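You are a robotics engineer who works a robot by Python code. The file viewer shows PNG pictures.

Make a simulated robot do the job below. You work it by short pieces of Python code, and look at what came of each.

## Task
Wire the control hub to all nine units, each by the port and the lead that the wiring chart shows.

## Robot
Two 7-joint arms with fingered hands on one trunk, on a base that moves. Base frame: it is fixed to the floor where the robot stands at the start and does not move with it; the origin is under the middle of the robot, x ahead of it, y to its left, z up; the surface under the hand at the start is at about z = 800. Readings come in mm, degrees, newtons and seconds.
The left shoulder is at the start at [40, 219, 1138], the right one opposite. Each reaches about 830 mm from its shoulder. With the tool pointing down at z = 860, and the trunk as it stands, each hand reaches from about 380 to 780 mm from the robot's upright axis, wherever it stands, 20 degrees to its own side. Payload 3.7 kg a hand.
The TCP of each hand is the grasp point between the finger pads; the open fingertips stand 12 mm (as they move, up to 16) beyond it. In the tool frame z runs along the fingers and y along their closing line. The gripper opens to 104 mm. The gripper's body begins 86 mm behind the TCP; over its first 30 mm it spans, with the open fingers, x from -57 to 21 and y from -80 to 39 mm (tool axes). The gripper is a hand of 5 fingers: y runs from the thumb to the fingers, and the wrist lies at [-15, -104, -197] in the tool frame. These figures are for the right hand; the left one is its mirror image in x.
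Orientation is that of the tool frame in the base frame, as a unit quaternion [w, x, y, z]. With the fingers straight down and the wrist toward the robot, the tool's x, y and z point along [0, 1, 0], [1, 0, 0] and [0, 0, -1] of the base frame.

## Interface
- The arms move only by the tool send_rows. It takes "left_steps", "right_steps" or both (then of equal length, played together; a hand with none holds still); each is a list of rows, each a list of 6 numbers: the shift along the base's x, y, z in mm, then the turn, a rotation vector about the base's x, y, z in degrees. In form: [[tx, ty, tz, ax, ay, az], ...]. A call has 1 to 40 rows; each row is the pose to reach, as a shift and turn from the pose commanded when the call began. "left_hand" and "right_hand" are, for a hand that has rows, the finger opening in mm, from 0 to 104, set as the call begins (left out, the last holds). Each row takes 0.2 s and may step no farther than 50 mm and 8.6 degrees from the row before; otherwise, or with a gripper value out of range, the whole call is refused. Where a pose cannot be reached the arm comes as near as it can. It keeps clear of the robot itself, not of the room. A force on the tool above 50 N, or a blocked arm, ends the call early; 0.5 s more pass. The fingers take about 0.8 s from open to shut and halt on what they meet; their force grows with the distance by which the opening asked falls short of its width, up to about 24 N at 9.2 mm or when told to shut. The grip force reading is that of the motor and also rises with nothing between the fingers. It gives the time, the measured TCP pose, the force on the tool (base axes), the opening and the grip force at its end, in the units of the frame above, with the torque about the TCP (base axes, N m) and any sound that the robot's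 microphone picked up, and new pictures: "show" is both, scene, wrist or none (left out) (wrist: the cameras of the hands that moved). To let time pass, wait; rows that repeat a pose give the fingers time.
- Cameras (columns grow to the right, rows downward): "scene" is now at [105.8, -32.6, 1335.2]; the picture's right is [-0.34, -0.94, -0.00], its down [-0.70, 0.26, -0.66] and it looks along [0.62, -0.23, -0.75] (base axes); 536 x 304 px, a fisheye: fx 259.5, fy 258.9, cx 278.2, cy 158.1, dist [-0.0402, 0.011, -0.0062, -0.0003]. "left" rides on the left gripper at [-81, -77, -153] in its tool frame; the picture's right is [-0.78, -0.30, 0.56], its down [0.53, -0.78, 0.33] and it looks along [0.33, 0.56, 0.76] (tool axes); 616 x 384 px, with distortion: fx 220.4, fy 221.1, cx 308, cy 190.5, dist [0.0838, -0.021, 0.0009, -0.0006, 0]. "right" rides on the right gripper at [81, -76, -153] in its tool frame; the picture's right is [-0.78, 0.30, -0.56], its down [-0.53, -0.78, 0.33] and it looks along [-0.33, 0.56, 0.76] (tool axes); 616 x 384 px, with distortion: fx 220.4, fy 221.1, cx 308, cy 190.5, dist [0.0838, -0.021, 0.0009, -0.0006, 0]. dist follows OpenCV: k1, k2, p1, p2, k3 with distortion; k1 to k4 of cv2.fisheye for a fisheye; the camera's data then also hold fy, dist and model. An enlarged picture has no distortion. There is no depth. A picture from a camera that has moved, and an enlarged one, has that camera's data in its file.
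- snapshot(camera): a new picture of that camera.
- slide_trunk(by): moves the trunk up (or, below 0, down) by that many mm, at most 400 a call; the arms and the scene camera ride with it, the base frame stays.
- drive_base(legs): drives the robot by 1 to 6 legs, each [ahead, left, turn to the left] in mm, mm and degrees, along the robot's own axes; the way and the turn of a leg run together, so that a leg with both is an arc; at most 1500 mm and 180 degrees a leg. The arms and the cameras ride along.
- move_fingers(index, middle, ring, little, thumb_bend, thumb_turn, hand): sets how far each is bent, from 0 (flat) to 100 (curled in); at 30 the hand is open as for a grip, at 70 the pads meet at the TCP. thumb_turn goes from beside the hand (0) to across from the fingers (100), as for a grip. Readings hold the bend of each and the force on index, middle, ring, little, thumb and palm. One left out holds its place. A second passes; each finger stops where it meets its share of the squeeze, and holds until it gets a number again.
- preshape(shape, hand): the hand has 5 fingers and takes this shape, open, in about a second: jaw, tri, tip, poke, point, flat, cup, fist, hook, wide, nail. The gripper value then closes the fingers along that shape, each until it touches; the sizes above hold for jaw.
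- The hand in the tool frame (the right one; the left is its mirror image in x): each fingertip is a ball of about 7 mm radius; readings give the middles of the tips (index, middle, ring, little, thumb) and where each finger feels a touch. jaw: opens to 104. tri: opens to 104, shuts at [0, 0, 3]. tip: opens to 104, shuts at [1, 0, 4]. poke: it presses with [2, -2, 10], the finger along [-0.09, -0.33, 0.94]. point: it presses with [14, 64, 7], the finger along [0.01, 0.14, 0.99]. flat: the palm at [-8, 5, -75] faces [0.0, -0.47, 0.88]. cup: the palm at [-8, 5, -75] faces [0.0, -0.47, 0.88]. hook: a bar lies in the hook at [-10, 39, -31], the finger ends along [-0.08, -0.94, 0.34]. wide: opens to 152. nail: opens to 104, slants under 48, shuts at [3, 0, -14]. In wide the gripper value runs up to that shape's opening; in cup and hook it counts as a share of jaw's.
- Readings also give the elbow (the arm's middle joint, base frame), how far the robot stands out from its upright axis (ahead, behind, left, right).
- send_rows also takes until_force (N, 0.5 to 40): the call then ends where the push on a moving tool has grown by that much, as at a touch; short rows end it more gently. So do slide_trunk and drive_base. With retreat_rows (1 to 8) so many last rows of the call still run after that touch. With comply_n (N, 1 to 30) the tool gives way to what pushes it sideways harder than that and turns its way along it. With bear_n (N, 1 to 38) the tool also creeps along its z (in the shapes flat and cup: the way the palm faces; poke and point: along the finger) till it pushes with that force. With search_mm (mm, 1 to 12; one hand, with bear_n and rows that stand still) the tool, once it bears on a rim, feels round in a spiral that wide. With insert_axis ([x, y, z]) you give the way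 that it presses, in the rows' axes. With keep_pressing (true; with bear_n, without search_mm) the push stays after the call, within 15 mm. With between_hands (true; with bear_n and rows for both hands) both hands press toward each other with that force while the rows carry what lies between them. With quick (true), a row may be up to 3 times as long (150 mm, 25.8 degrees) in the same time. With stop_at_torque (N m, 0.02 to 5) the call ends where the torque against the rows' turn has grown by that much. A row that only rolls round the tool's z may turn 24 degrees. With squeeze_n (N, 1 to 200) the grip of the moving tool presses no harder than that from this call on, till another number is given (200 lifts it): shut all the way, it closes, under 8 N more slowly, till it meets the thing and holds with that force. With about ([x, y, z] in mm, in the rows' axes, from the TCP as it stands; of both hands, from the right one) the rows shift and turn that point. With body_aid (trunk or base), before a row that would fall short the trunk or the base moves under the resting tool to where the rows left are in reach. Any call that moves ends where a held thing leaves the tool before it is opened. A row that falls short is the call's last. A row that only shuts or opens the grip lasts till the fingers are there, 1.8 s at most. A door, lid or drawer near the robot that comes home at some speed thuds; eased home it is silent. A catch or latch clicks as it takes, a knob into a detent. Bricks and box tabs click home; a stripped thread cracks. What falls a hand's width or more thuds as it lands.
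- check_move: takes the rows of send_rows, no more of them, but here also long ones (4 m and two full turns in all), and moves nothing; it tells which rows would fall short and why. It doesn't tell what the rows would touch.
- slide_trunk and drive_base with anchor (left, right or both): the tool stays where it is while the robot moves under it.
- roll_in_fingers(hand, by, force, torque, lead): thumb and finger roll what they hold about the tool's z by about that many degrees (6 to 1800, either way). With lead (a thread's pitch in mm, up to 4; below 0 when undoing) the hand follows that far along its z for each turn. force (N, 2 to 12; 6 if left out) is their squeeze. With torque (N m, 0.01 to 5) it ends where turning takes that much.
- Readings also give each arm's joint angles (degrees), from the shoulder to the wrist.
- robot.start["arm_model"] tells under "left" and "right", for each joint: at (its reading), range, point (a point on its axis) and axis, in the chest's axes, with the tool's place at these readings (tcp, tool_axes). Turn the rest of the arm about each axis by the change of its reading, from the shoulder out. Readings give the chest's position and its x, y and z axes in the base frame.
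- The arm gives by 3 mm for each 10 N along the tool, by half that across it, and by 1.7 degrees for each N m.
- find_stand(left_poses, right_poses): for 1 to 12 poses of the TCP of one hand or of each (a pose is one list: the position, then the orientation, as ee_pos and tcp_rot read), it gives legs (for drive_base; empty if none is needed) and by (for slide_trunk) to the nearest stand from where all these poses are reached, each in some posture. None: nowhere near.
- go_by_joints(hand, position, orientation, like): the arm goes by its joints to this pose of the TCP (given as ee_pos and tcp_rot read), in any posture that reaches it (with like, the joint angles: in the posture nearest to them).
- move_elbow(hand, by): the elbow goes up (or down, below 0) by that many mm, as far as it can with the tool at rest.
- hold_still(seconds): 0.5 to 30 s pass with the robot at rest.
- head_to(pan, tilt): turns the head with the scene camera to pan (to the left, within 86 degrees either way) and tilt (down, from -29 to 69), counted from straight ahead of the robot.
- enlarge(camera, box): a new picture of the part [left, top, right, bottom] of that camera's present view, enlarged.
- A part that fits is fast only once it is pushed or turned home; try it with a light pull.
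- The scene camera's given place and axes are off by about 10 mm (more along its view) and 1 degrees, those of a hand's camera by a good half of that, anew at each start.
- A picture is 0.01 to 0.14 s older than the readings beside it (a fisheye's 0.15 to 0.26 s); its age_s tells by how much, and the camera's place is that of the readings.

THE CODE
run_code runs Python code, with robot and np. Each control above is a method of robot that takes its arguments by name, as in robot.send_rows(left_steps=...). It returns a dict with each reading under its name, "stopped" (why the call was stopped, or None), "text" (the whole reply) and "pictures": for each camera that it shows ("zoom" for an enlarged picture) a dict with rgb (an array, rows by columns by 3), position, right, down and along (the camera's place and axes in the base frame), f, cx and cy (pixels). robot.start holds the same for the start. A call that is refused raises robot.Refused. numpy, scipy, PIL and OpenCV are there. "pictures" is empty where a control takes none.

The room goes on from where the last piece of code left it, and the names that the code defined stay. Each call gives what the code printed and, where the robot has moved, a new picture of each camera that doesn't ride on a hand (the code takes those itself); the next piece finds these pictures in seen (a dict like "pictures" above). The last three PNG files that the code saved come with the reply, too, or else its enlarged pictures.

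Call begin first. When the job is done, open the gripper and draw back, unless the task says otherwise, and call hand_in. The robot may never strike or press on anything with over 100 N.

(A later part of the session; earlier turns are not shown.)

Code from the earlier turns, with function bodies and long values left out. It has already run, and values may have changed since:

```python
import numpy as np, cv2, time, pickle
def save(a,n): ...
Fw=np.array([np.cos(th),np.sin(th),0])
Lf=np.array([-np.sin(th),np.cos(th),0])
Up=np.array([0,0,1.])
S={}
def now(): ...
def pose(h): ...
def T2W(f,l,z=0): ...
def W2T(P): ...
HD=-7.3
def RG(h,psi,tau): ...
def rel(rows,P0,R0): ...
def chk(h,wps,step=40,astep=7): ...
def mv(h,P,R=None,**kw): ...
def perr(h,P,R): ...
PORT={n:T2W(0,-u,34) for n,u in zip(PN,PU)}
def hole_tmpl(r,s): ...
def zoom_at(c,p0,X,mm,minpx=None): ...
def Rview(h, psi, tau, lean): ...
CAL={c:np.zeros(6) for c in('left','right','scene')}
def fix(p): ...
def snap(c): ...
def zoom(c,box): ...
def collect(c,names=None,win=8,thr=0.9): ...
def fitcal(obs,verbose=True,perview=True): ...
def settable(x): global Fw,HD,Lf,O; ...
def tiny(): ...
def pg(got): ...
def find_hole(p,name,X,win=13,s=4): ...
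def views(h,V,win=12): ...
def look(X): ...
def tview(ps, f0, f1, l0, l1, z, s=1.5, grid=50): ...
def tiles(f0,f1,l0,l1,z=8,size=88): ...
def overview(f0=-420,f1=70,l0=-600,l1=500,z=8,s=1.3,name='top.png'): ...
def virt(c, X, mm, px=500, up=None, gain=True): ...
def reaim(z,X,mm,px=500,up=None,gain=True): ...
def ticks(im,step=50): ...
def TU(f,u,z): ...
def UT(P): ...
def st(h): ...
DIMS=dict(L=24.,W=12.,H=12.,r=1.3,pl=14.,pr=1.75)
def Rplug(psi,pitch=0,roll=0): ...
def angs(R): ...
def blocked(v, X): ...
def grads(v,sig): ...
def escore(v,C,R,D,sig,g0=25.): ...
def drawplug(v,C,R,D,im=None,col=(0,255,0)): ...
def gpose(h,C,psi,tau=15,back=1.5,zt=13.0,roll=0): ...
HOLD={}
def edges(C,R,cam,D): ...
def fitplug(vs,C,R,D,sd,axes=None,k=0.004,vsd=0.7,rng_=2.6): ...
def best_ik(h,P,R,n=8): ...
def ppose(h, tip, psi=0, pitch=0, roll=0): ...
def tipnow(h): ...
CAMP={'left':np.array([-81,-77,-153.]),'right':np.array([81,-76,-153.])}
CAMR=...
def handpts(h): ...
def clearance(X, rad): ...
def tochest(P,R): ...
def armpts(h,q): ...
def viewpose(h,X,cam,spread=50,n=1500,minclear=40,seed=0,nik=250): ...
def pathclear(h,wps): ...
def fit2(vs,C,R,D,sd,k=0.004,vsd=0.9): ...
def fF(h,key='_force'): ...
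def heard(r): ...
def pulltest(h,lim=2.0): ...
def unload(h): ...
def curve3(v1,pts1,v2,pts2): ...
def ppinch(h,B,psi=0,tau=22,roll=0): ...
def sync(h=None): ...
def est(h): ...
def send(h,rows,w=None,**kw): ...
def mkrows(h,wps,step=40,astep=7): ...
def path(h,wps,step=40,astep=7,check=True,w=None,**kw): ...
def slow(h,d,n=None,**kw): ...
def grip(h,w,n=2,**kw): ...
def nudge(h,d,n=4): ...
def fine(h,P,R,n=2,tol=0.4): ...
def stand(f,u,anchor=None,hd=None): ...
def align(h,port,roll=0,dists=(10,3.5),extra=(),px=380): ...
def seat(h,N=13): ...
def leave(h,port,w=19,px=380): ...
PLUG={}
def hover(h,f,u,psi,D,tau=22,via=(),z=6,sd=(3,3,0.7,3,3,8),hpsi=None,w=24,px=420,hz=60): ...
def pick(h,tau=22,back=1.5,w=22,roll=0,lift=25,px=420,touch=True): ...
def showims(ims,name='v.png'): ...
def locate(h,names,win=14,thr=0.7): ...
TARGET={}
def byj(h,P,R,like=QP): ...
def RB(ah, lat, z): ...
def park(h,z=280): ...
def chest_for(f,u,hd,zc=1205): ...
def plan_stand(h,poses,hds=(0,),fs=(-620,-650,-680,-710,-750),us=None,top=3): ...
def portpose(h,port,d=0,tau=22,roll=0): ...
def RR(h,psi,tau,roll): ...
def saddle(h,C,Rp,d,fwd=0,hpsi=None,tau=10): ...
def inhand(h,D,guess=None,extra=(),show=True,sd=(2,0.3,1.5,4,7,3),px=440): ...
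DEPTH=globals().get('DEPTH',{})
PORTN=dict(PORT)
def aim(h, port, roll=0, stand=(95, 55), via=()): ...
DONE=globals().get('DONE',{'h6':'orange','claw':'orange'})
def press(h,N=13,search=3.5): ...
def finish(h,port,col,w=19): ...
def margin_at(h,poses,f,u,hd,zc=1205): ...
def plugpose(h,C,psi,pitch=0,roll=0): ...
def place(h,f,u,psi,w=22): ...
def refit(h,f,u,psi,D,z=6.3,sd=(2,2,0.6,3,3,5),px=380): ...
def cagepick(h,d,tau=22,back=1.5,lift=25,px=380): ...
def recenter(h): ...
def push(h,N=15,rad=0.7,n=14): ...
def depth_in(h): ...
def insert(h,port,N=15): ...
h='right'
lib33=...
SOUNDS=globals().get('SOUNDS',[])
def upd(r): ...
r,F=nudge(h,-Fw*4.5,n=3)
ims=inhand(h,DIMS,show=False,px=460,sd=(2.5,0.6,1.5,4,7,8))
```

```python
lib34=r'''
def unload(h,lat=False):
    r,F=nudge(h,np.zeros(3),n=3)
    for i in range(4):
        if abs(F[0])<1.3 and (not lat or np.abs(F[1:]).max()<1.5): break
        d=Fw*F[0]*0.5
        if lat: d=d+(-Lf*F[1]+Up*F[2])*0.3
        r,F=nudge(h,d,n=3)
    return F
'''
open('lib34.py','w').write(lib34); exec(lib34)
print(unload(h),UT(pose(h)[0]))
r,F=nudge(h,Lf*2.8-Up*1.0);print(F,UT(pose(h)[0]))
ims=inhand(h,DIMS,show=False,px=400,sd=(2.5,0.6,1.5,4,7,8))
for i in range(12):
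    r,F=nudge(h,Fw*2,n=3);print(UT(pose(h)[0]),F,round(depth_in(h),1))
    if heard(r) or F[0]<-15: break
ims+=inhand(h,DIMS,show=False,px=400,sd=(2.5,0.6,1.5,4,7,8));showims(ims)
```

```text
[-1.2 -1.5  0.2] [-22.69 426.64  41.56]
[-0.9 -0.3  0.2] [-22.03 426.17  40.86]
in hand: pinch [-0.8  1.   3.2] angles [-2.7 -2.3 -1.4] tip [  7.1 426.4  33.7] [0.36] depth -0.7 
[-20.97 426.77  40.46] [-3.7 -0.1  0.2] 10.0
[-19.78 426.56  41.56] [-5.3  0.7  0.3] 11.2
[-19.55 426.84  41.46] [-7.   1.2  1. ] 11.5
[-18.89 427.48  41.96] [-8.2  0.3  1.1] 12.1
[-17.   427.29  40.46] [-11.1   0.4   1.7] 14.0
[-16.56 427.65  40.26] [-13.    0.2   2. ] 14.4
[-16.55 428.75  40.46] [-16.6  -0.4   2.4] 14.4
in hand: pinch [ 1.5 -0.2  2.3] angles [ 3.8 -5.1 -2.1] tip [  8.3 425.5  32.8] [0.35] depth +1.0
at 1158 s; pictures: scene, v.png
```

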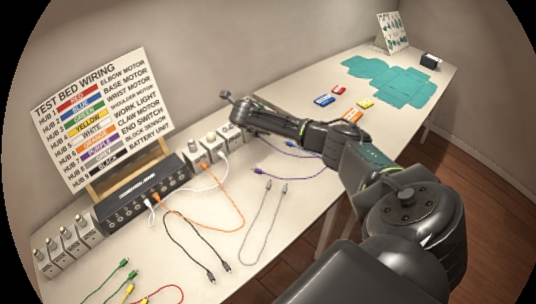

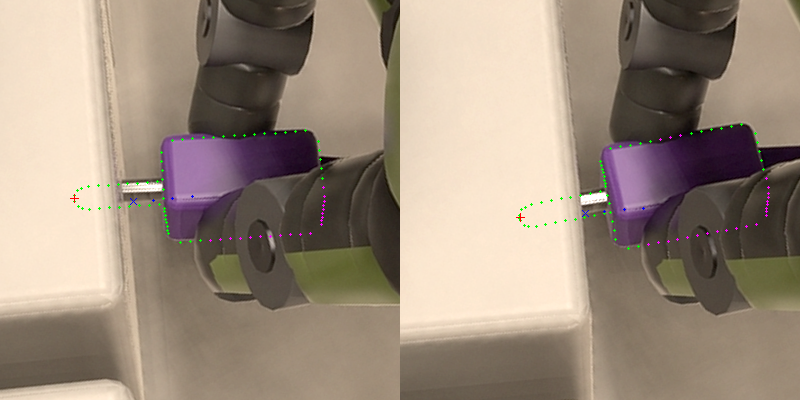

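```python
lib35=r'''
def repinch(h,port,roll=0,back=3.0,tau=22,sq=24):
    unload(h);D=HOLD[h][2];c,r_,_=HOLD[h];P,R=est(h);C0=P+R@c;R0=R@r_
    grip(h,19,n=4);now()
    X=PORT[port]+Fw*((C0-PORT[port])@Fw-1);v=virt(h,X,28,360)
    C,Rp,sc=fitplug([v],X,Rplug(0,0,angs(R0)[2]),D,[1.8,1,0.4,3,3,3]);im=drawplug(v,C,Rp,D);C=C+est(h)[0]-pose(h)[0]
    print('free plug',UT(C)-UT(PORT[port]-Fw*12),angs(Rp),sc)
    P,R=ppinch(h,C-Fw*back,0,tau,roll);mv(h,P,R,step=2,astep=1.5)
    g=(R.T@(C-P),R.T@Rp);grip(h,0,n=5,squeeze_n=sq);print(S[h+'_finger forces'],fF(h))
    HOLD[h]=(g[0],g[1],D);DEPTH[h]=[np.linalg.norm(g[0]-CAMP[h]-CAMR[h]@CAL[h][:3])]
    return [im]
'''
open('lib35.py','w').write(lib35); exec(lib35)
ims=repinch(h,'end')
sn=push(h,14);print(depth_in(h))
ims+=inhand(h,DIMS,show=False,px=360,sd=(2.5,0.6,1.5,4,7,8));showims(ims)
```

```text
free plug [-15.12  -0.04   0.  ] [-1.05 -2.39  0.33] [0.32]
[21.7, 0.1, 0.1, 0.0, 20.7, 0.1] [-0.6  0.7 -0.6]
push 14 None [] went [ 8.57  0.27 -0.05] F [-14.3  -0.7   1.5]
8.387360470226142
in hand: pinch [-9.6 -0.9  0.4] angles [-2.9 -6.1 -3.2] tip [ 12.9 425.7  33.3] [0.35] depth -0.6
at 1170 s; pictures: scene, v.png
```

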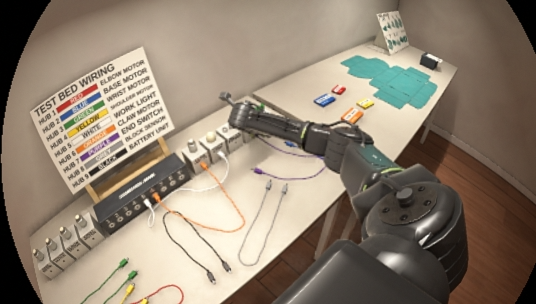

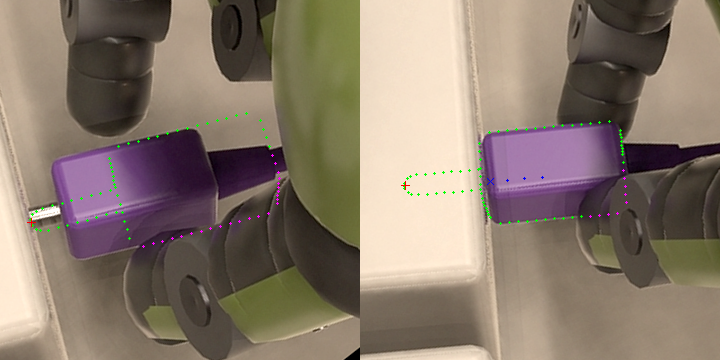

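```python
print(unload(h))
for i in range(6):
    r,F=nudge(h,-Fw*1.2,n=3);print(F)
    if F[0]>2.5: break
r=send(h,[[0]*6]*6,bear_n=8,insert_axis=Fw.tolist());print(unload(h))
ims=leave(h,'end',px=420);DONE['end']='purple';TARGET[h]=None
path(h,[(TU(-150,460,170),RG(h,15,20)),(TU(-270,560,260),RG(h,50,12))]);now();st(h)
look(TU(-170,350,0))
Z=overview(-380,30,-600,-50,7,1.5);showims(ims)
```

```text
[0.1 2.2 0.5]
[ 2.9  1.7 -0.7]
[-0.3  2.1  0.2]
seated? [-0.22  0.56  0.3 ] [-1.3  -1.75 -0.38] [0.41] []
right fuz [-270.01  560.22  258.86] F [-0.7, 0.0, 0.3] w 18.6 gf 0.1 ff [0.0, 0.0, 0.1, 0.0, 0.1, 0.0] q [ 40 117 -54  99  98 -39  37]
at 1186 s; pictures: scene, top.png, v.png
```

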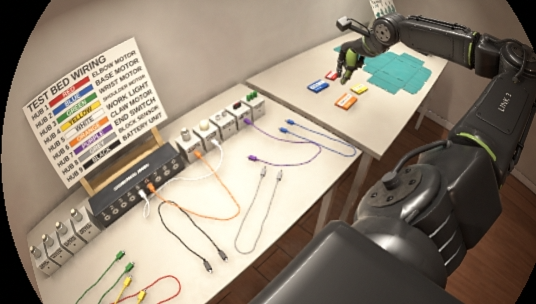

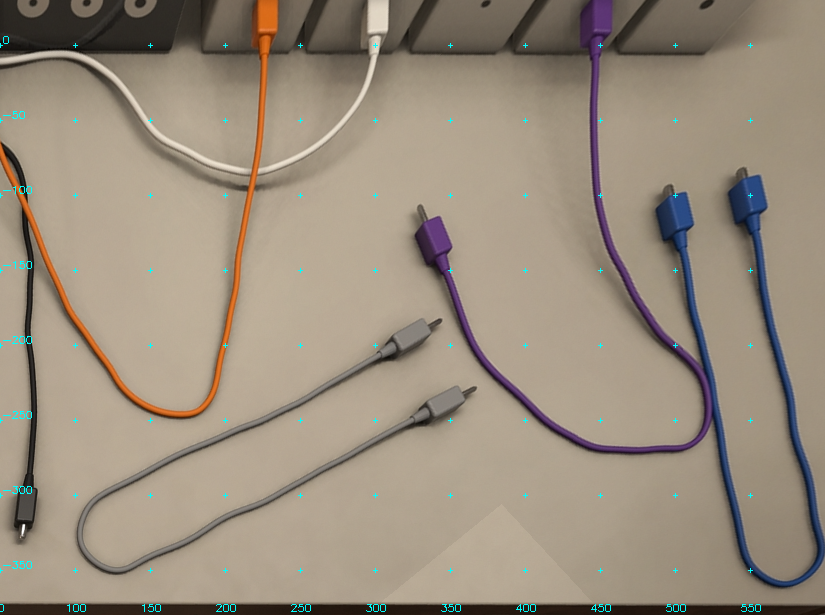

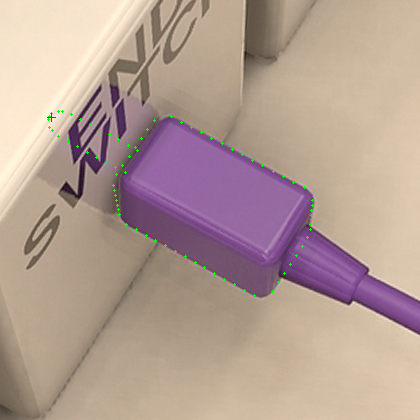

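```python
stand(-635,-130)
ims=hover(h,-128,338,22,DIMS,z=6.3,sd=(3,3,0.7,3,3,6),px=360)
ims+=pick(h,px=360,back=2.5)
wps=[(TU(-130,350,150),RG(h,35,20)),(TU(-130,330,280),RG(h,55,18)),(TU(-120,150,290),RG(h,65,18)),(TU(-115,60,180),RG(h,45,20))]
print(chk(h,wps),pathclear(h,wps))
r=path(h,wps,step=18,astep=5);st(h)
stand(-635,-240,anchor='right');st(h)
look(TU(-120,200,0))
Z=overview(-380,30,-600,50,7,1.3);showims(ims)
```

```text
base [-632.71 -131.39] 0.7
plug at [-130.65  338.02    5.85] [21.84  0.3  -0.3 ] [0.64] clear (56, 751)
right fuz [-148.88  349.2    71.46] F [-0.9, 0.9, -0.9] w 23.1 gf 0.0 ff [0.0, 0.0, 0.1, 0.0, 0.1, 0.0] q [ 27  74 -45 104  29 -66 115]
down at z 13.1 [0.4 0.7 0.2]
width 8.8 [9.8, 0.0, 0.0, 0.0, 9.8, 0.0]
in hand: pinch [-1.9  0.4  3. ] angles [22.  -3.4 -1.6] tip [-106.8  329.3   30.5] [0.7] depth -0.8 
every row is in reach (44, 507)
right fuz [-115.17   59.67  178.56] F [-0.1, 0.6, -0.3] w 10.2 gf 11.1 ff [10.0, 0.0, 0.0, 0.0, 9.9, 0.1] q [  53   41  -54  117   27 -102  103]
base [-637.79 -239.31] 0.5
right fuz [-114.56   58.71  179.86] F [0.4, 0.5, -0.5] w 10.3 gf 10.1 ff [9.9, 0.1, 0.1, 0.0, 9.9, 0.1] q [ 47  59 -46 116  36 -87  96]
at 1212 s; pictures: scene, top.png, v.png
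```

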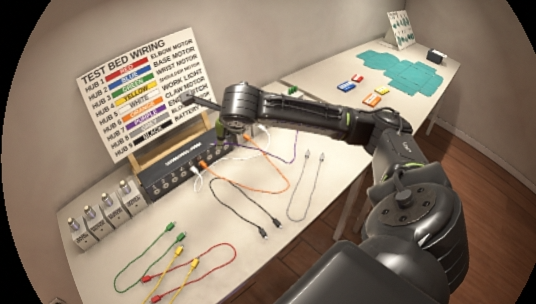

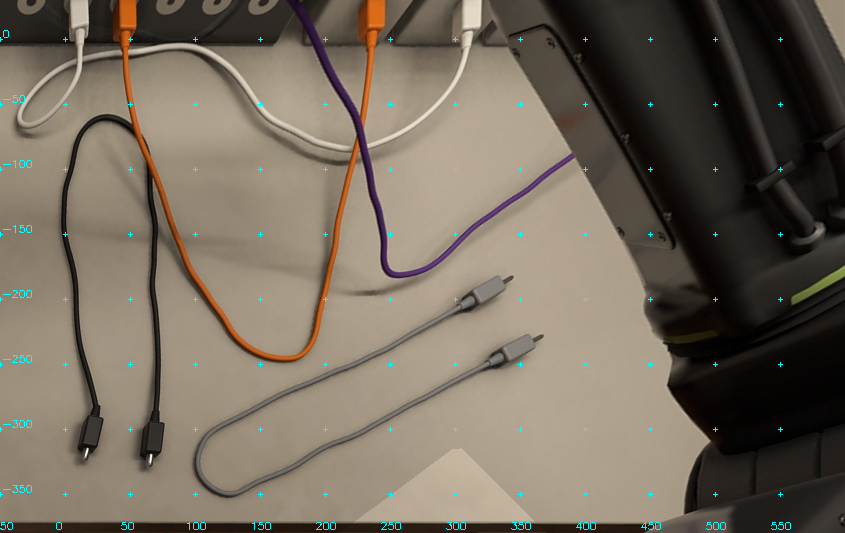

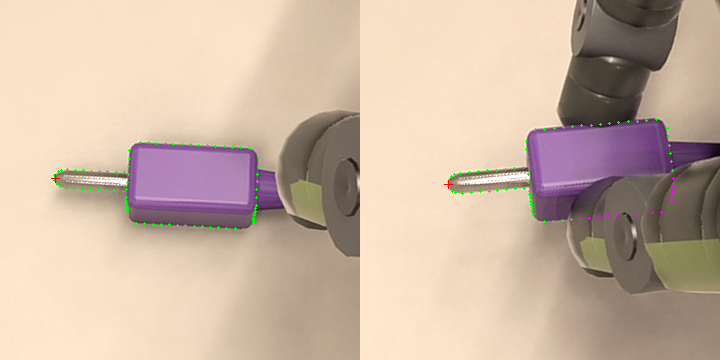

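```python
lib36=r'''
def repinch(h,port,roll=0,back=4.0,tau=22,sq=24):
    unload(h);D=HOLD[h][2];inhand(h,D,show=False,px=360,sd=(2.5,0.5,1.2,4,6,7));c,r_,_=HOLD[h];P,R=pose(h);C0=P+R@c;R0=R@r_
    grip(h,19,n=4);now()
    X=PORT[port]+Fw*((C0-PORT[port])@Fw);v=virt(h,X,28,360)
    C,Rp,sc=fitplug([v],X,Rplug(0,0,angs(R0)[2]),D,[1.8,1,0.4,3,3,3]);im=drawplug(v,C,Rp,D);C=C+est(h)[0]-pose(h)[0]
    print('free plug',UT(C)-UT(PORT[port]-Fw*12),angs(Rp),sc)
    P,R=ppinch(h,C-Fw*back,0,tau,roll);mv(h,P,R,step=2,astep=1.5)
    g=(R.T@(C-P),R.T@Rp);grip(h,0,n=5,squeeze_n=sq);print(S[h+'_finger forces'],fF(h))
    HOLD[h]=(g[0],g[1],D);DEPTH[h]=[np.linalg.norm(g[0]-CAMP[h]-CAMR[h]@CAL[h][:3])]
    return [im]
def insert(h,port,N=14,roll=0):
    n0=len(SOUNDS);snapped=lambda:any('snap' in s[1] for s in SOUNDS[n0:]);ims=[]
    r=send(h,[[0]*6]*9,bear_n=4,insert_axis=Fw.tolist());d=depth_in(h);print('first touch, depth',round(d,1),fF(h))
    if snapped(): return True,ims
    if d<4:
        press(h,N=N,search=3.5)
        if snapped(): return True,ims
        print('unload',unload(h));d=depth_in(h);print('depth',round(d,1))
        if snapped(): return True,ims
        if d<3: print('not in the hole');return False,ims
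    for k in range(4):
        if k==2: ims+=repinch(h,port,roll)
        push(h,N)
        if snapped(): return True,ims
        print('unload',unload(h),'depth',round(depth_in(h),1))
        if snapped(): return True,ims
    return False,ims
def seat(h,N=12):
    n0=len(SOUNDS);unload(h)
    r=send(h,[[0]*6]*8,bear_n=N,insert_axis=Fw.tolist());print('home:',UT(pose(h)[0]),fF(h))
    f0=UT(pose(h)[0])[0];F=fF(h)
    for i in range(9):
        r,F=nudge(h,-Fw*float(np.clip((2.6-F[0])*0.45,0.5,4)),n=3)
        if F[0]>2.0 or UT(pose(h)[0])[0]<f0-7: break
    print('pull',F,'at',UT(pose(h)[0]));ok=F[0]>2.0 and len(SOUNDS)==n0
    r=send(h,[[0]*6]*5,bear_n=5,insert_axis=Fw.tolist());print('rest',unload(h,lat=True))
    return ok
def finish(h,port,col,w=19,roll=0):
    ok,ims=insert(h,port,roll=roll);ims.append(virt(h,PORT[port]-Fw*12,28,360)['rgb'])
    if ok and seat(h):
        ims+=leave(h,port,w=w,px=360);DONE[port]=col;TARGET[h]=None;print('DONE',len(DONE))
    else: print('NOT FINISHED')
    return ims
'''
open('lib36.py','w').write(lib36); exec(lib36)
ims=aim(h,'h7',roll=10,stand=(85,50))
ims+=align(h,'h7',roll=10,dists=(11,3.5),px=360);st(h)
ims=ims[-1:]+finish(h,'h7','purple',roll=10);showims(ims)
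```

```text
holes {'h4': [1.8, -2.1], 'h7': [1.8, -1.5], 'h8': [1.8, -1.3], 'h9': [1.8, -1.2]}
holes {'h4': [0.5, -1.4], 'h7': [0.5, -1.3], 'h8': [0.6, -0.9], 'h9': [0.6, -1.3]}
shift [ 1.17 -1.34]
right fuz [-53.5   66.63  45.56] F [0.1, -0.3, -0.1] w 9.2 gf 10.6 ff [9.8, 0.0, 0.0, 0.0, 9.7, 0.0] q [ 43  35 -48  86  17 -93 132]
in hand: pinch [-1.9  0.5  4.3] angles [-1.7  2.1  7.9] tip [-21.9  66.8  40.2] [0.68] depth -0.6 
in hand: pinch [-0.3 -0.1  3.2] angles [0.3 0.7 7.8] tip [-11.4  66.7  37.7] [0.68] depth +0.4 
in hand: pinch [-1.3 -0.3  1.9] angles [-0.9  2.  11.5] tip [-3.3 67.2 37.1] [0.66] depth +0.2 
tip minus port [-3.3   0.46  1.31]
right fuz [-32.5   68.81  40.26] F [0.5, 0.5, 0.4] w 9.9 gf 10.3 ff [10.0, 0.0, 0.0, 0.0, 10.0, 0.0] q [ 46  32 -48  78  18 -91 128]
first touch, depth 5.2 [-1.8  1.5  0.2]
push 14 None [] went [5.88 1.54 1.3 ] F [-14.5   0.6   2.9]
unload [0.4 1.1 1.4] depth 9.0
   >> 1234.5 heard: snap
push 14 None ['heard: snap'] went [10.62 -1.34 -0.81] F [-13.7   1.    3.6]
home: [-13.52  67.66  39.96] [-12.5  -0.3   3.8]
pull [3.2 2.1 1.9] at [-16.29  68.03  40.16]
rest [-0.7  1.3 -0.6]
seated? [-0.11  0.51  0.2 ] [-0.63 -3.46  8.01] [0.4] []
DONE 6
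at 1252 s; pictures: scene, v.png
```

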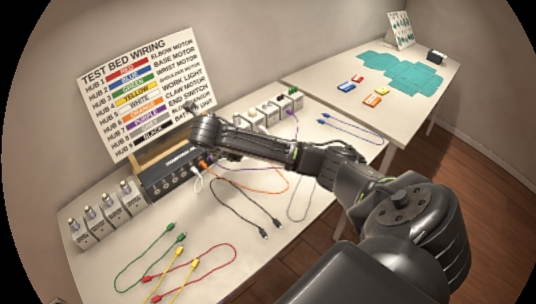

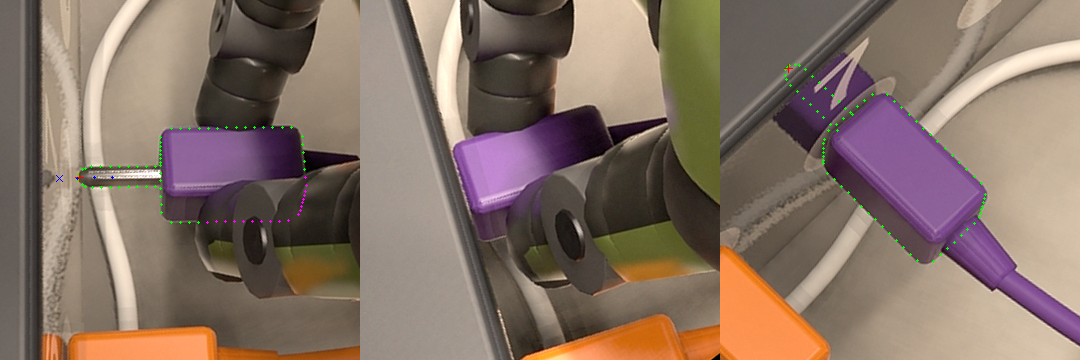

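```python
park(h);stand(-635,-100)
look(TU(-170,280,0))
Z=overview(-380,30,-620,80,7,1.4)
```

```text
base [-634.29  -95.98] 0.9
at 1260 s; pictures: scene, top.png
```

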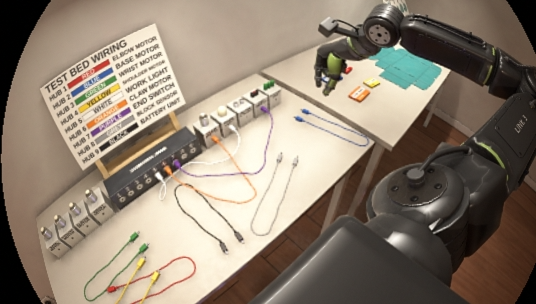

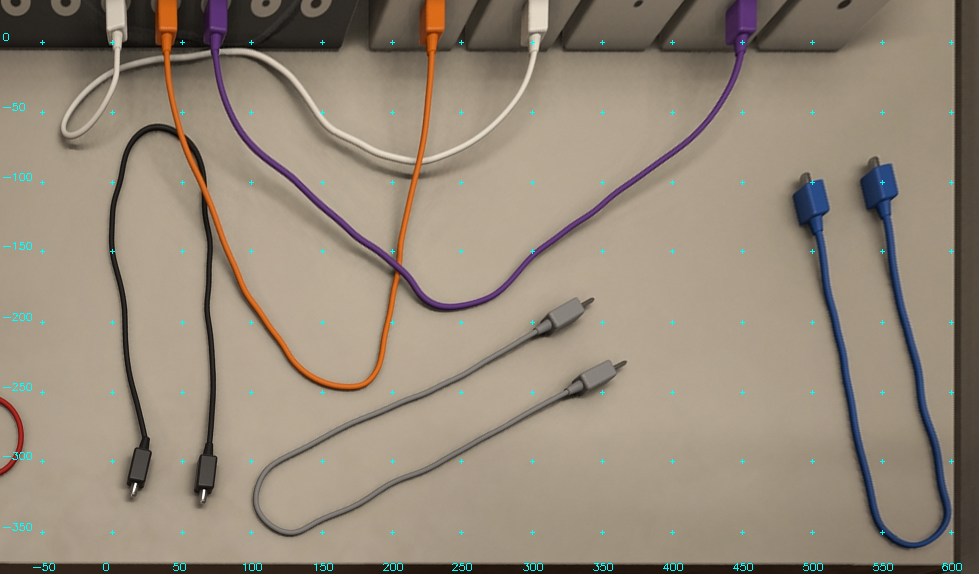

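```python
lib37=r'''
def takeseated(h,port,D,roll=0,back=3.0,rl=0):
    P,R=ppinch(h,PORT[port]-Fw*(12+back),0,22,roll)
    wps=[(P-R[:,2]*60-Fw*60+Up*30,R),(P-R[:,2]*35-Fw*35,R)];print(pathclear(h,wps));path(h,wps,step=30,w=21);now()
    X=PORT[port]-Fw*12;v=virt(h,X,28,360)
    C,Rp,sc=fitplug([v],X,Rplug(0,0,rl),D,[1.2,1,0.3,4,3,3]);im=drawplug(v,C,Rp,D);C=C+est(h)[0]-pose(h)[0];print('plug',UT(C)-UT(X),angs(Rp),sc)
    P,R=ppinch(h,C-Fw*back,0,22,roll);mv(h,P-R[:,2]*25,R,step=10);r=mv(h,P,R,step=4,until_force=4)
    if r['stopped']: raise RuntimeError('touch')
    g=(R.T@(C-P),R.T@Rp);grip(h,0,n=5,squeeze_n=24);print(S[h+'_finger forces'],fF(h))
    HOLD[h]=(g[0],g[1],D);DEPTH[h]=[np.linalg.norm(g[0]-CAMP[h]-CAMR[h]@CAL[h][:3])];TARGET[h]=port
    return [im]
'''
open('lib37.py','w').write(lib37); exec(lib37)
PORT.update(PORTN)
ims=takeseated(h,'end',DIMS)
for i in range(10):
    r,F=nudge(h,-Fw*2.5,n=3);print(round(depth_in(h),1),F)
    if depth_in(h)<-6 or F[0]>18: break
ims+=inhand(h,DIMS,show=False,px=360,sd=(2,0.4,1,4,6,6));showims(ims)
```

```text
(52, 747)
plug [-0.51 -1.15  0.11] [-0.04  1.54  1.19] [0.42]
[21.9, 0.1, 0.1, 0.0, 21.9, 0.0] [-0.2  0.4 -0.6]
13.4 [ 4.  -0.1  0. ]
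11.8 [7.9 0.6 0.1]
9.1 [ 9.2  0.7 -0.1]
   >> 1273.2 heard: pop
2.5 [1.4 0.7 0.1]
1.5 [-0.   1.5 -0.2]
-1.7 [ 0.   0.1 -0.2]
-5.4 [-0.2 -0.4  0.1]
-8.5 [-0.7 -0.1 -0. ]
in hand: pinch [-5.9 -0.1  0.4] angles [1.  0.3 1.5] tip [ -7.  424.5  37. ] [0.72] depth +0.4
at 1277 s; pictures: scene, v.png
```

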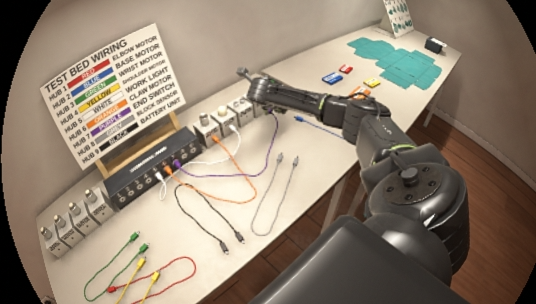

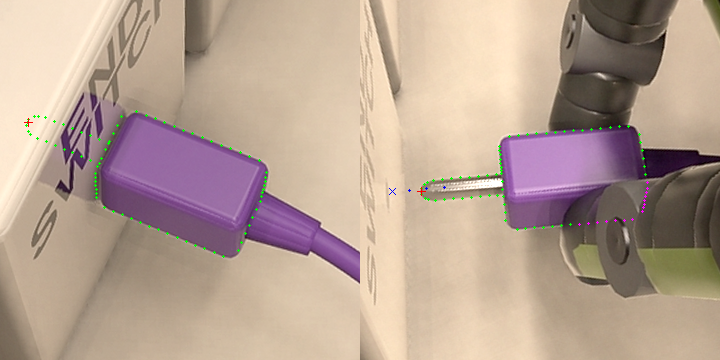

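```python
del DONE['end']
ims=align(h,'end',dists=(3.5,),px=360)
ims+=finish(h,'end','purple');showims(ims)
```

```text
in hand: pinch [-5.   0.4  1.9] angles [-0.8 -2.2 -0.9] tip [ -6.  425.4  35.1] [0.68] depth -1.4 
tip minus port [-4.45  0.82 -2.37]
first touch, depth 0.7 [-4.2 -0.5  0. ]
   >> 1287.3 heard: snap
press:  it sank and bears again, or is held from two ['heard: snap'] went [14.61 -0.62 -0.8 ] of 13.3 F [-5.8 -0.   0.4] t 5.8 grip 23.0
home: [-18.28 426.51  39.06] [-11.9  -1.9  -0.4]
pull [2.4 0.4 0.3] at [-20.38 424.51  38.46]
rest [0.1 0.9 0.5]
seated? [ 2.19 -0.72  0.18] [-0.32  2.02  0.42] [0.41] []
DONE 6
at 1303 s; pictures: scene, v.png
```

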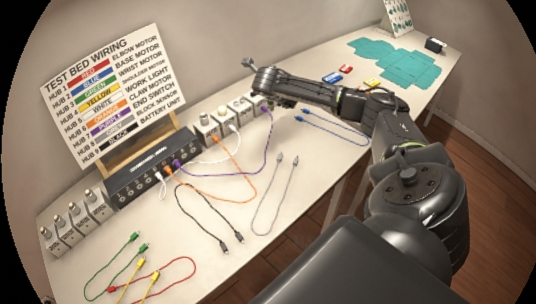

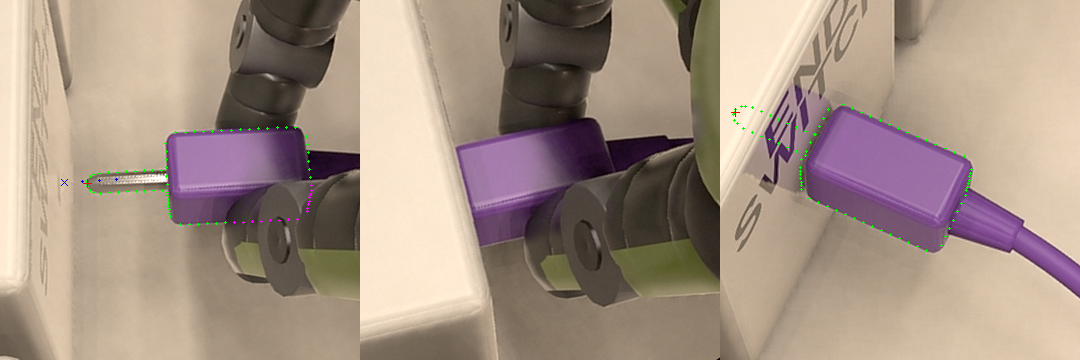

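```python
park('right')
for hh in ('right','left'):
    print(hh)
    for T in ((-195,322),(-239,346)):
        out=plan_stand(hh,[gpose(hh,TU(*T,6),-58,22),gpose(hh,TU(*T,6)+Up*60,-58,22,zt=70)],hds=(0,-20,20) ,fs=(-610,-640,-670,-700,-740),us=np.arange(-500,501,50),top=2)
out=plan_stand('left',[portpose('left','block'),portpose('left','block',85)],hds=(-20,-30,-40),fs=(-730,-750,-780),us=np.arange(400,651,50),top=2)
out=plan_stand('left',[portpose('left','h8',roll=18),portpose('left','h8',85,roll=18)],hds=(0,-20,-40),fs=(-680,-710,-730,-750,-780),us=np.arange(300,651,50),top=2)
```

```text
right
15 -700 -300 20 [[18, 64, -20, 51, 33, -94, 152], [16, 72, -20, 60, 40, -100, 153]]
13 -740 50 20 [[73, 46, -105, 71, 80, -102, -156], [92, 46, -125, 78, 93, -99, -154]]
14 -610 -100 20 [[44, 86, -86, 109, 64, -94, -153], [49, 92, -83, 116, 68, -101, -155]]
14 -740 -300 20 [[19, 64, -21, 46, 32, -90, 148], [15, 71, -16, 55, 37, -97, 149]]
left
30 -740 400 0 [[40, 25, -64, 95, 8, -75, 101], [44, 26, -61, 102, 13, -83, 99]]
30 -740 450 0 [[38, 33, -61, 98, 11, -71, 99], [42, 34, -58, 105, 16, -79, 97]]
29 -740 450 0 [[35, 32, -63, 106, 6, -78, 104], [40, 33, -61, 113, 12, -86, 101]]
30 -740 450 20 [[44, 11, -72, 89, 9, -70, 94], [48, 11, -69, 95, 14, -78, 92]]
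15 -780 550 -40 [[35, 54, -33, 65, 19, -93, 135], [23, 66, -37, 90, 31, -100, 153]]
11 -780 550 -30 [[49, 38, -40, 52, 11, -91, 130], [35, 48, -39, 82, 16, -104, 140]]
21 -780 450 -40 [[26, 62, -34, 58, 11, -86, 131], [6, 75, -33, 85, 24, -94, 149]]
21 -780 500 -40 [[23, 66, -35, 55, 16, -79, 132], [-4, 81, -29, 83, 28, -85, 151]]
at 1307 s; pictures: scene
```

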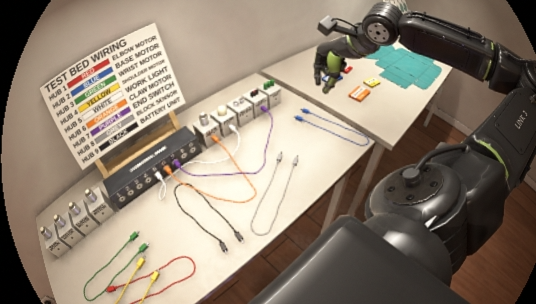

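```python
h='right'
for port in ('h8','block'):
    out=plan_stand(h,[portpose(h,port,roll=10 if port=='h8' else 0),portpose(h,port,85)],hds=(20,),fs=(-680,-700,-720),top=2)
stand(-700,-290);stand(-700,-290,hd=HD+20)
R=RG(h,-20,20)
byj(h,TU(-230,330,200),R,like=[25,70,-25,70,40,-95,125]);st(h)
look(TU(-190,300,0))
ims=hover(h,-195,322,-58,DIMS,z=6.3,sd=(3,3,0.7,3,3,6),px=360)
ims+=pick(h,px=360,back=2.5);st(h)
showims(ims)
```

```text
28 -700 -297 20 [[34, 57, -31, 68, 29, -78, 120], [17, 67, -32, 93, 26, -87, 137]]
25 -720 -297 20 [[39, 54, -32, 60, 28, -76, 117], [21, 64, -33, 88, 24, -86, 134]]
30 -680 -95 20 [[29, 61, -34, 71, 24, -77, 123], [8, 77, -30, 93, 31, -78, 141]]
28 -700 -45 20 [[35, 55, -36, 69, 20, -82, 124], [17, 67, -32, 93, 26, -87, 138]]
base [-699.8  -293.16] 0.6
base [-699.31 -290.19] 19.8
right fuz [-230.09  330.38  199.06] F [0.2, -0.7, -1.0] w 20.0 gf 0.0 ff [0.0, 0.0, 0.0, 0.1, 0.1, 0.1] q [ 39 113 -63  96  63 -73 137]
plug at [-196.78  320.26    5.97] [-60.85  -0.05   3.87] [0.61] clear (56, 871)
right fuz [-207.61  300.16   73.96] F [0.0, -0.2, -0.5] w 24.6 gf 0.1 ff [0.0, 0.1, 0.0, 0.1, 0.0, 0.1] q [ 34  82 -55  71  58 -97 166]
down at z 12.4 [-0.1  0.2  1.8]
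width 10.0 [9.8, 0.1, 0.0, 0.1, 10.5, 0.1]
in hand: pinch [-1.3 -1.1  2.4] angles [-63.   -0.2   2. ] tip [-184.   345.3   31.4] [0.71] depth +0.8 
right fuz [-198.15  318.93   36.16] F [0.4, 0.1, -0.3] w 9.9 gf 10.9 ff [8.8, 0.1, 0.0, 0.1, 8.8, 0.0] q [ 35  75 -54  58  54 -94 162]
at 1328 s; pictures: scene, v.png
```

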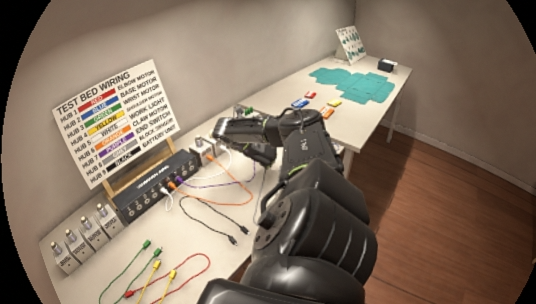

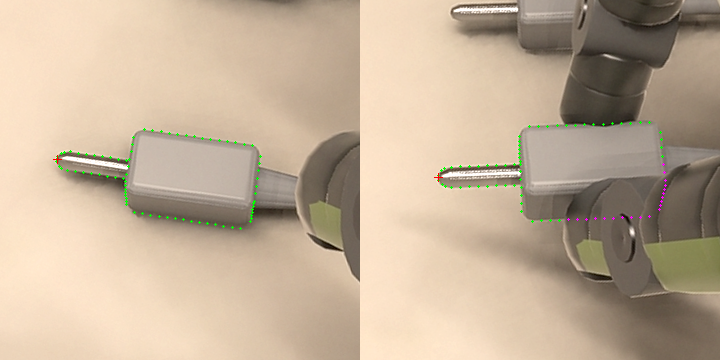

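```python
wps=[(TU(-195,290,100),RG(h,-40,22)),(TU(-170,170,150),RG(h,-10,22)),(TU(-140,105,100),RG(h,0,22))]
print(chk(h,wps));r=path(h,wps,step=15,astep=5,until_force=4)
ims=aim(h,'h8',roll=10,stand=(85,50))
ims+=align(h,'h8',roll=10,dists=(11,3.5),px=360);st(h)
ims=ims[-1:]+finish(h,'h8','grey',roll=10);showims(ims)
```

```text
every row is in reach
holes {'h8': [2.7, -1.5], 'h9': [2.7, -1.4]}
holes {'h8': [0.8, -0.3], 'h9': [0.9, 0.1]}
shift [ 1.77 -0.8 ]
right fuz [-53.87 103.14  42.06] F [0.0, -0.8, 0.1] w 10.9 gf 10.7 ff [9.6, 0.0, 0.0, 0.0, 9.7, 0.0] q [ 37  70 -51  82  41 -74 134]
in hand: pinch [-1.9  0.4  2.4] angles [ 1.7 -1.   8.7] tip [-24.8 101.3  36.6] [0.68] depth -1.2 
in hand: pinch [-3.2 -1.5  4. ] angles [-0.3  0.6  7.5] tip [ -9.2 100.7  36.6] [0.65] depth +1.8 
in hand: pinch [-2.9  1.4  3.3] angles [-1.4  0.6 11.5] tip [ -3.8 105.7  37.2] [0.64] depth -2.6 
tip minus port [-4.    3.51  0.55]
right fuz [-35.   102.91  40.66] F [-0.2, -0.1, 0.7] w 11.0 gf 11.1 ff [9.7, 0.1, 0.1, 0.0, 9.7, 0.0] q [ 40  66 -51  76  39 -75 132]
first touch, depth 3.1 [-2.7  0.8 -0.7]
   >> 1366.3 heard: snap
press:  it sank and bears again, or is held from two ['heard: snap'] went [8.34 2.1  0.9 ] of 10.9 F [-4.3  0.1 -0.3] t 13.4 grip 22.4
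home: [-14.63 104.74  40.46] [-10.1  -0.3  -0.2]
pull [ 3.2 -0.4 -0.3] at [-18.71 104.14  41.56]
rest [-0.2 -0.2 -0.7]
seated? [-0.6   0.37 -0.46] [-0.44 -4.12  9.48] [0.35] []
DONE 7
at 1384 s; pictures: scene, v.png
```

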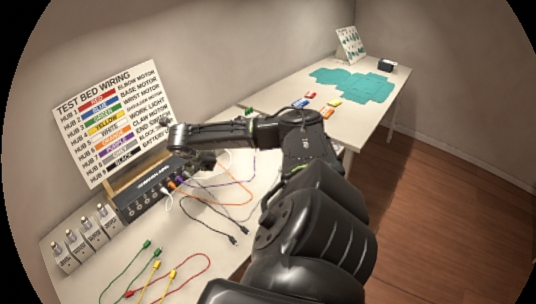

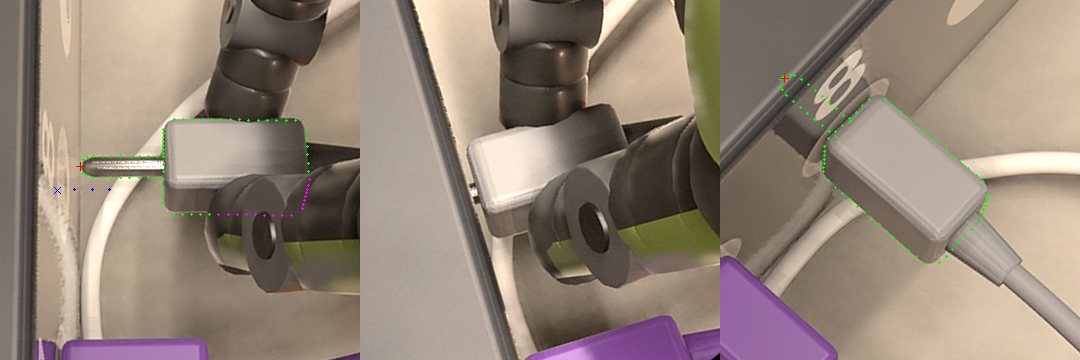

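```python
path(h,[(TU(-150,150,170),RG(h,0,20)),(TU(-270,290,170),RG(h,-30,22))]);now();st(h)
p=snap(h);save(tview(p,-380,0,-520,0,6,1.6),'top.png')
```

```text
right fuz [-268.08  290.97  170.06] F [-0.2, -0.6, -0.5] w 18.2 gf 0.1 ff [0.0, 0.0, 0.0, 0.0, 0.0, 0.0] q [ 34 114 -65 108  62 -78 158]
at 1387 s; pictures: scene, top.png
```

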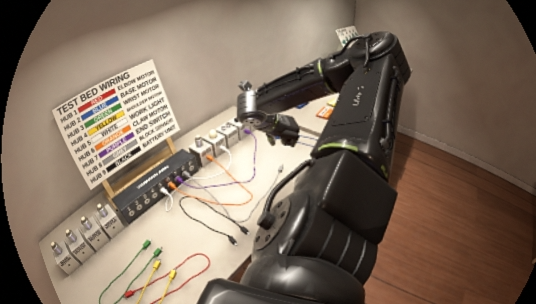

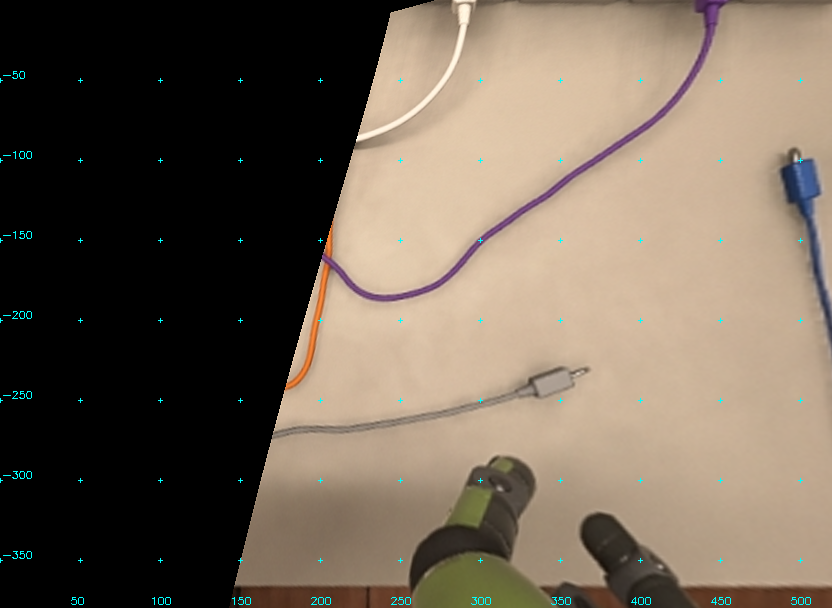

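```python
for psi in (-72,-62):
    out=plan_stand(h,[gpose(h,TU(-239,344,6),psi,22),gpose(h,TU(-239,344,6),psi,22,zt=70)],hds=(20,0) ,fs=(-640,-670,-700,-740),us=np.arange(-450,-150,50),top=3)
```

```text
11 -700 -300 20 [[16, 65, -16, 46, 36, -98, 158], [11, 72, -14, 55, 43, -104, 159]]
8 -740 -250 20 [[27, 58, -19, 44, 27, -103, 159], [31, 69, -34, 54, 45, -107, 164]]
4 -700 -250 0 [[50, 36, -32, 35, 11, -103, 155], [56, 45, -51, 47, 31, -111, 160]]
11 -740 -300 20 [[31, 67, -42, 41, 45, -88, 154], [21, 70, -21, 52, 37, -99, 150]]
9 -740 -250 20 [[17, 63, -19, 55, 33, -100, 157], [26, 75, -38, 64, 51, -101, 163]]
8 -700 -300 20 [[4, 69, -14, 57, 41, -93, 157], [22, 85, -49, 65, 63, -89, 164]]
at 1387 s; pictures: none, as the robot has not moved
```

```python
lib38=r'''
def pick(h,tau=22,back=2.5,w=22,roll=0,lift=25,px=360,hpsi=None):
    C,Rp,D=PLUG[h];psi=angs(Rp)[0]
    P,R=gpose(h,C-Rp[:,0]*[1,1,0]*back,psi if hpsi is None else hpsi,tau,0,12.0,roll)
    t=chk(h,[(P,R)])
    if not t.startswith('every'): raise RuntimeError(t)
    mv(h,P+Up*24,R,step=12,w=w);r=mv(h,P+Up*4,R,step=4,until_force=4)
    if r['stopped']: st(h);raise RuntimeError('early touch')
    r=slow(h,[0,0,-7],n=9,until_force=2.5);z=UT(pose(h)[0])[2]
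    if z>14.0: r=slow(h,[0,0,12-z],n=4,until_force=3);z=UT(pose(h)[0])[2]
    print('down at z',round(z,1),fF(h))
    if z>14.3: raise RuntimeError('fingers stand on something')
    P,R=est(h);g=(R.T@(C-P),R.T@Rp)
    r=grip(h,0,n=5,squeeze_n=24);print('width',S[h+'_width'],S[h+'_finger forces'])
    r=slow(h,Up*lift,n=5,until_force=5);now()
    return inhand(h,D,g,show=False,px=px,sd=(2,0.3,1.5,4,7,5))
'''
open('lib38.py','w').write(lib38); exec(lib38)
mv(h,TU(-255,315,110),RG(h,-45,22))
r=upd(robot.move_elbow(hand=h,by=-110));sync(h);st(h);print(UT(S['right_elbow']))
ims=hover(h,-239,344,-72,DIMS,z=6.3,sd=(3,3,0.7,3,3,6),px=360,hpsi=-58,hz=50)
ims+=pick(h,hpsi=-65);st(h)
showims(ims)
```

```text
right fuz [-255.52  313.76  108.76] F [0.1, 0.7, 0.2] w 18.2 gf 0.1 ff [0.1, 0.0, 0.0, 0.0, 0.0, 0.0] q [ 134  108 -140   92   40 -103  150]
[-532.41  206.48  328.66]
plug at [-239.33  343.81    5.07] [-70.64  -0.26   0.29] [0.61] clear (46, 879)
right fuz [-252.74  322.63   64.96] F [0.0, 0.7, -1.0] w 23.0 gf 0.1 ff [0.1, 0.0, 0.0, 0.0, 0.1, 0.0] q [ 118   91 -148   78   64  -89  170]
down at z 14.0 [-0.9 -0.5  1.1]
width 6.1 [23.8, 0.0, 0.1, 0.0, 23.7, 0.1]
in hand: pinch [-1.7  0.3  5.1] angles [-67.9   1.3   4.4] tip [-229.5  368.8   29.2] [0.72] depth +0.7 
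right fuz [-241.21  341.     36.56] F [0.2, -1.4, -0.3] w 6.5 gf 24.2 ff [23.3, 0.0, 0.1, 0.1, 23.3, 0.1] q [  90   82 -129   64   76  -83  170]
at 1402 s; pictures: scene, v.png
```

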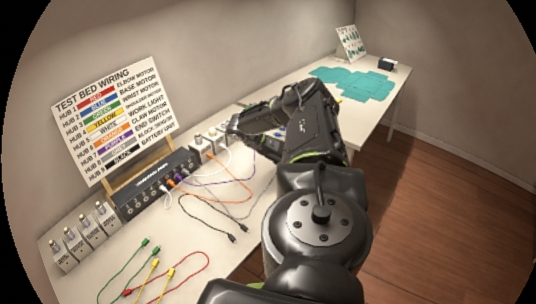

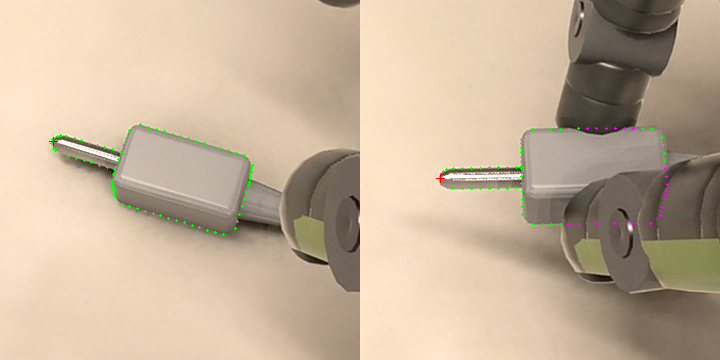

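```python
wps=[(TU(-200,355,90),RG(h,-35,22)),(TU(-150,355,90),RG(h,0,22))]
print(chk(h,wps));r=path(h,wps,step=15,astep=5,until_force=4);st(h);print(UT(S['right_elbow']))
stand(-685,-110,hd=HD+20,anchor='right');st(h);print(UT(S['right_elbow']))
ims=aim(h,'block',stand=(85,50))
ims+=align(h,'block',dists=(11,3.5),px=360);st(h);showims(ims)
```

```text
every row is in reach
right fuz [-149.71  355.11   89.06] F [-0.7, -0.1, -0.7] w 6.3 gf 24.0 ff [22.5, 0.0, 0.0, 0.0, 22.6, 0.1] q [  94   98 -118   76   48  -53  118]
[-505.58  212.71  381.56]
base [-683.13 -109.51] 19.9
right fuz [-149.24  354.86   89.16] F [0.7, 0.8, 0.3] w 6.3 gf 24.2 ff [22.4, 0.1, 0.1, 0.0, 22.6, 0.0] q [  90   95 -114  108   39  -78  145]
[-469.01  383.07  381.96]
holes {'block': [1.4, 0.4], 'battery': [1.4, 0.8]}
holes {'block': [0.9, 0.2], 'battery': [1.0, 0.9]}
shift [1.19 0.4 ]
right fuz [-56.02 357.74  46.06] F [-0.1, 0.7, -0.5] w 6.3 gf 23.9 ff [22.9, 0.1, 0.1, 0.1, 23.0, 0.1] q [  84   77 -115   81   47  -65  140]
in hand: pinch [-2.3  0.8  5.7] angles [-0.9 -2.  -1.6] tip [-25.8 358.8  36.7] [0.7] depth -2.1 
in hand: pinch [-1.7  0.9  6.1] angles [ 1.   0.  -0.3] tip [-13.2 355.4  37.1] [0.7] depth -0.7 
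in hand: pinch [-2.6  0.2  5.7] angles [-0.6  0.1 -6.1] tip [ -4.3 356.4  37.2] [0.64] depth -0.5 
tip minus port [-2.87  0.37  0.58]
right fuz [-34.24 354.42  44.16] F [0.6, 0.1, 0.6] w 6.3 gf 24.1 ff [23.1, 0.0, 0.1, 0.0, 22.9, 0.0] q [  82   74 -114   76   47  -63  141]
at 1421 s; pictures: scene, v.png
```

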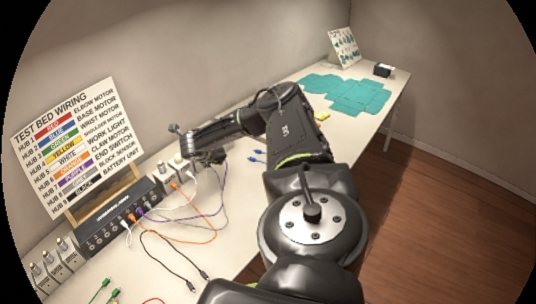

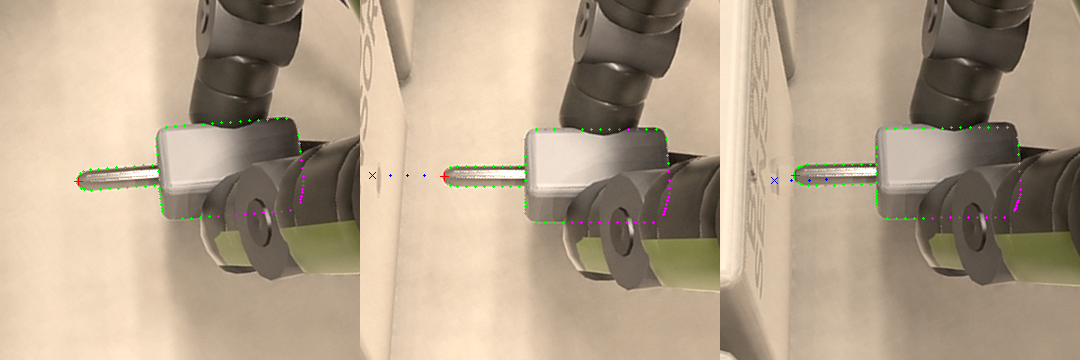

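```python
ims=finish(h,'block','grey');showims(ims)
```

```text
first touch, depth 1.3 [-4.   0.5 -0.7]
press:  it sank and bears again, or is held from two [] went [ 5.41 -0.12 -0.4 ] of 12.7 F [-4.6  0.4  0.3] t 10.3 grip 23.6
unload [-0.7  1.  -0.4]
depth 6.1
push 14 None [] went [ 4.4  2.6 -0.4] F [-13.8   1.1   0.1]
unload [-0.3  2.  -1. ] depth 8.1
push 14 None [] went [ 2.73  0.71 -0.9 ] F [-13.7   0.8   0.8]
unload [-0.9  2.4 -1.8] depth 7.3
in hand: pinch [-1.3  0.5  6.1] angles [ 3.2 -3.  -1.3] tip [  6.1 355.3  33.3] [0.36] depth +0.5 
free plug [-6.63  0.03 -2.46] [-1.45 -2.03 -1.09] [0.35]
[22.8, 0.0, 0.0, 0.0, 21.7, 0.0] [-1.8  2.  -0.5]
   >> 1456.3 heard: snap
push 14 None ['heard: snap'] went [8.63 1.32 0.8 ] F [-11.6  -0.4  -0.2]
home: [-15.85 355.44  37.66] [-11.5   0.1   0.2]
pull [2.7 2.1 0.6] at [-17.98 354.24  37.46]
rest [1.2 0.1 0.5]
seated? [ 0.45 -1.21 -0.56] [ 0.37  4.78 -5.51] [0.34] []
DONE 8
at 1474 s; pictures: scene, v.png
```

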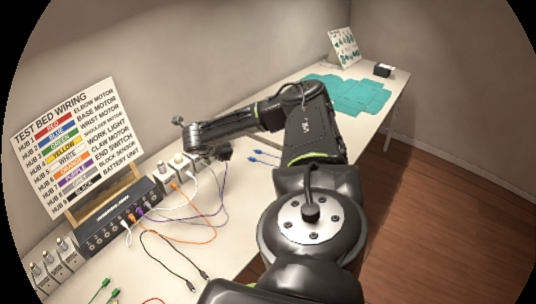

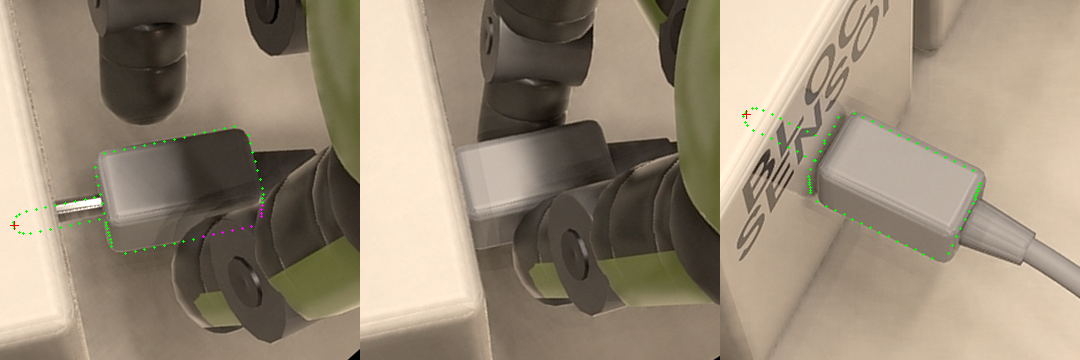

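```python
park('right');st('right')
stand(-690,-110);stand(-640,120)
look(TU(-170,-100,0))
Z=overview(-380,30,-420,520,7,1.5)
```

```text
right fuz [-192.39  223.22  279.36] F [-0.2, 0.3, 0.3] w 20.5 gf 0.1 ff [0.0, 0.0, 0.0, 0.0, 0.0, 0.0] q [ 54 117 -50 121  90 -52  44]
base [-690.13 -109.23] -0.2
base [-637.45  120.35] -0.1
at 1485 s; pictures: scene, top.png
```

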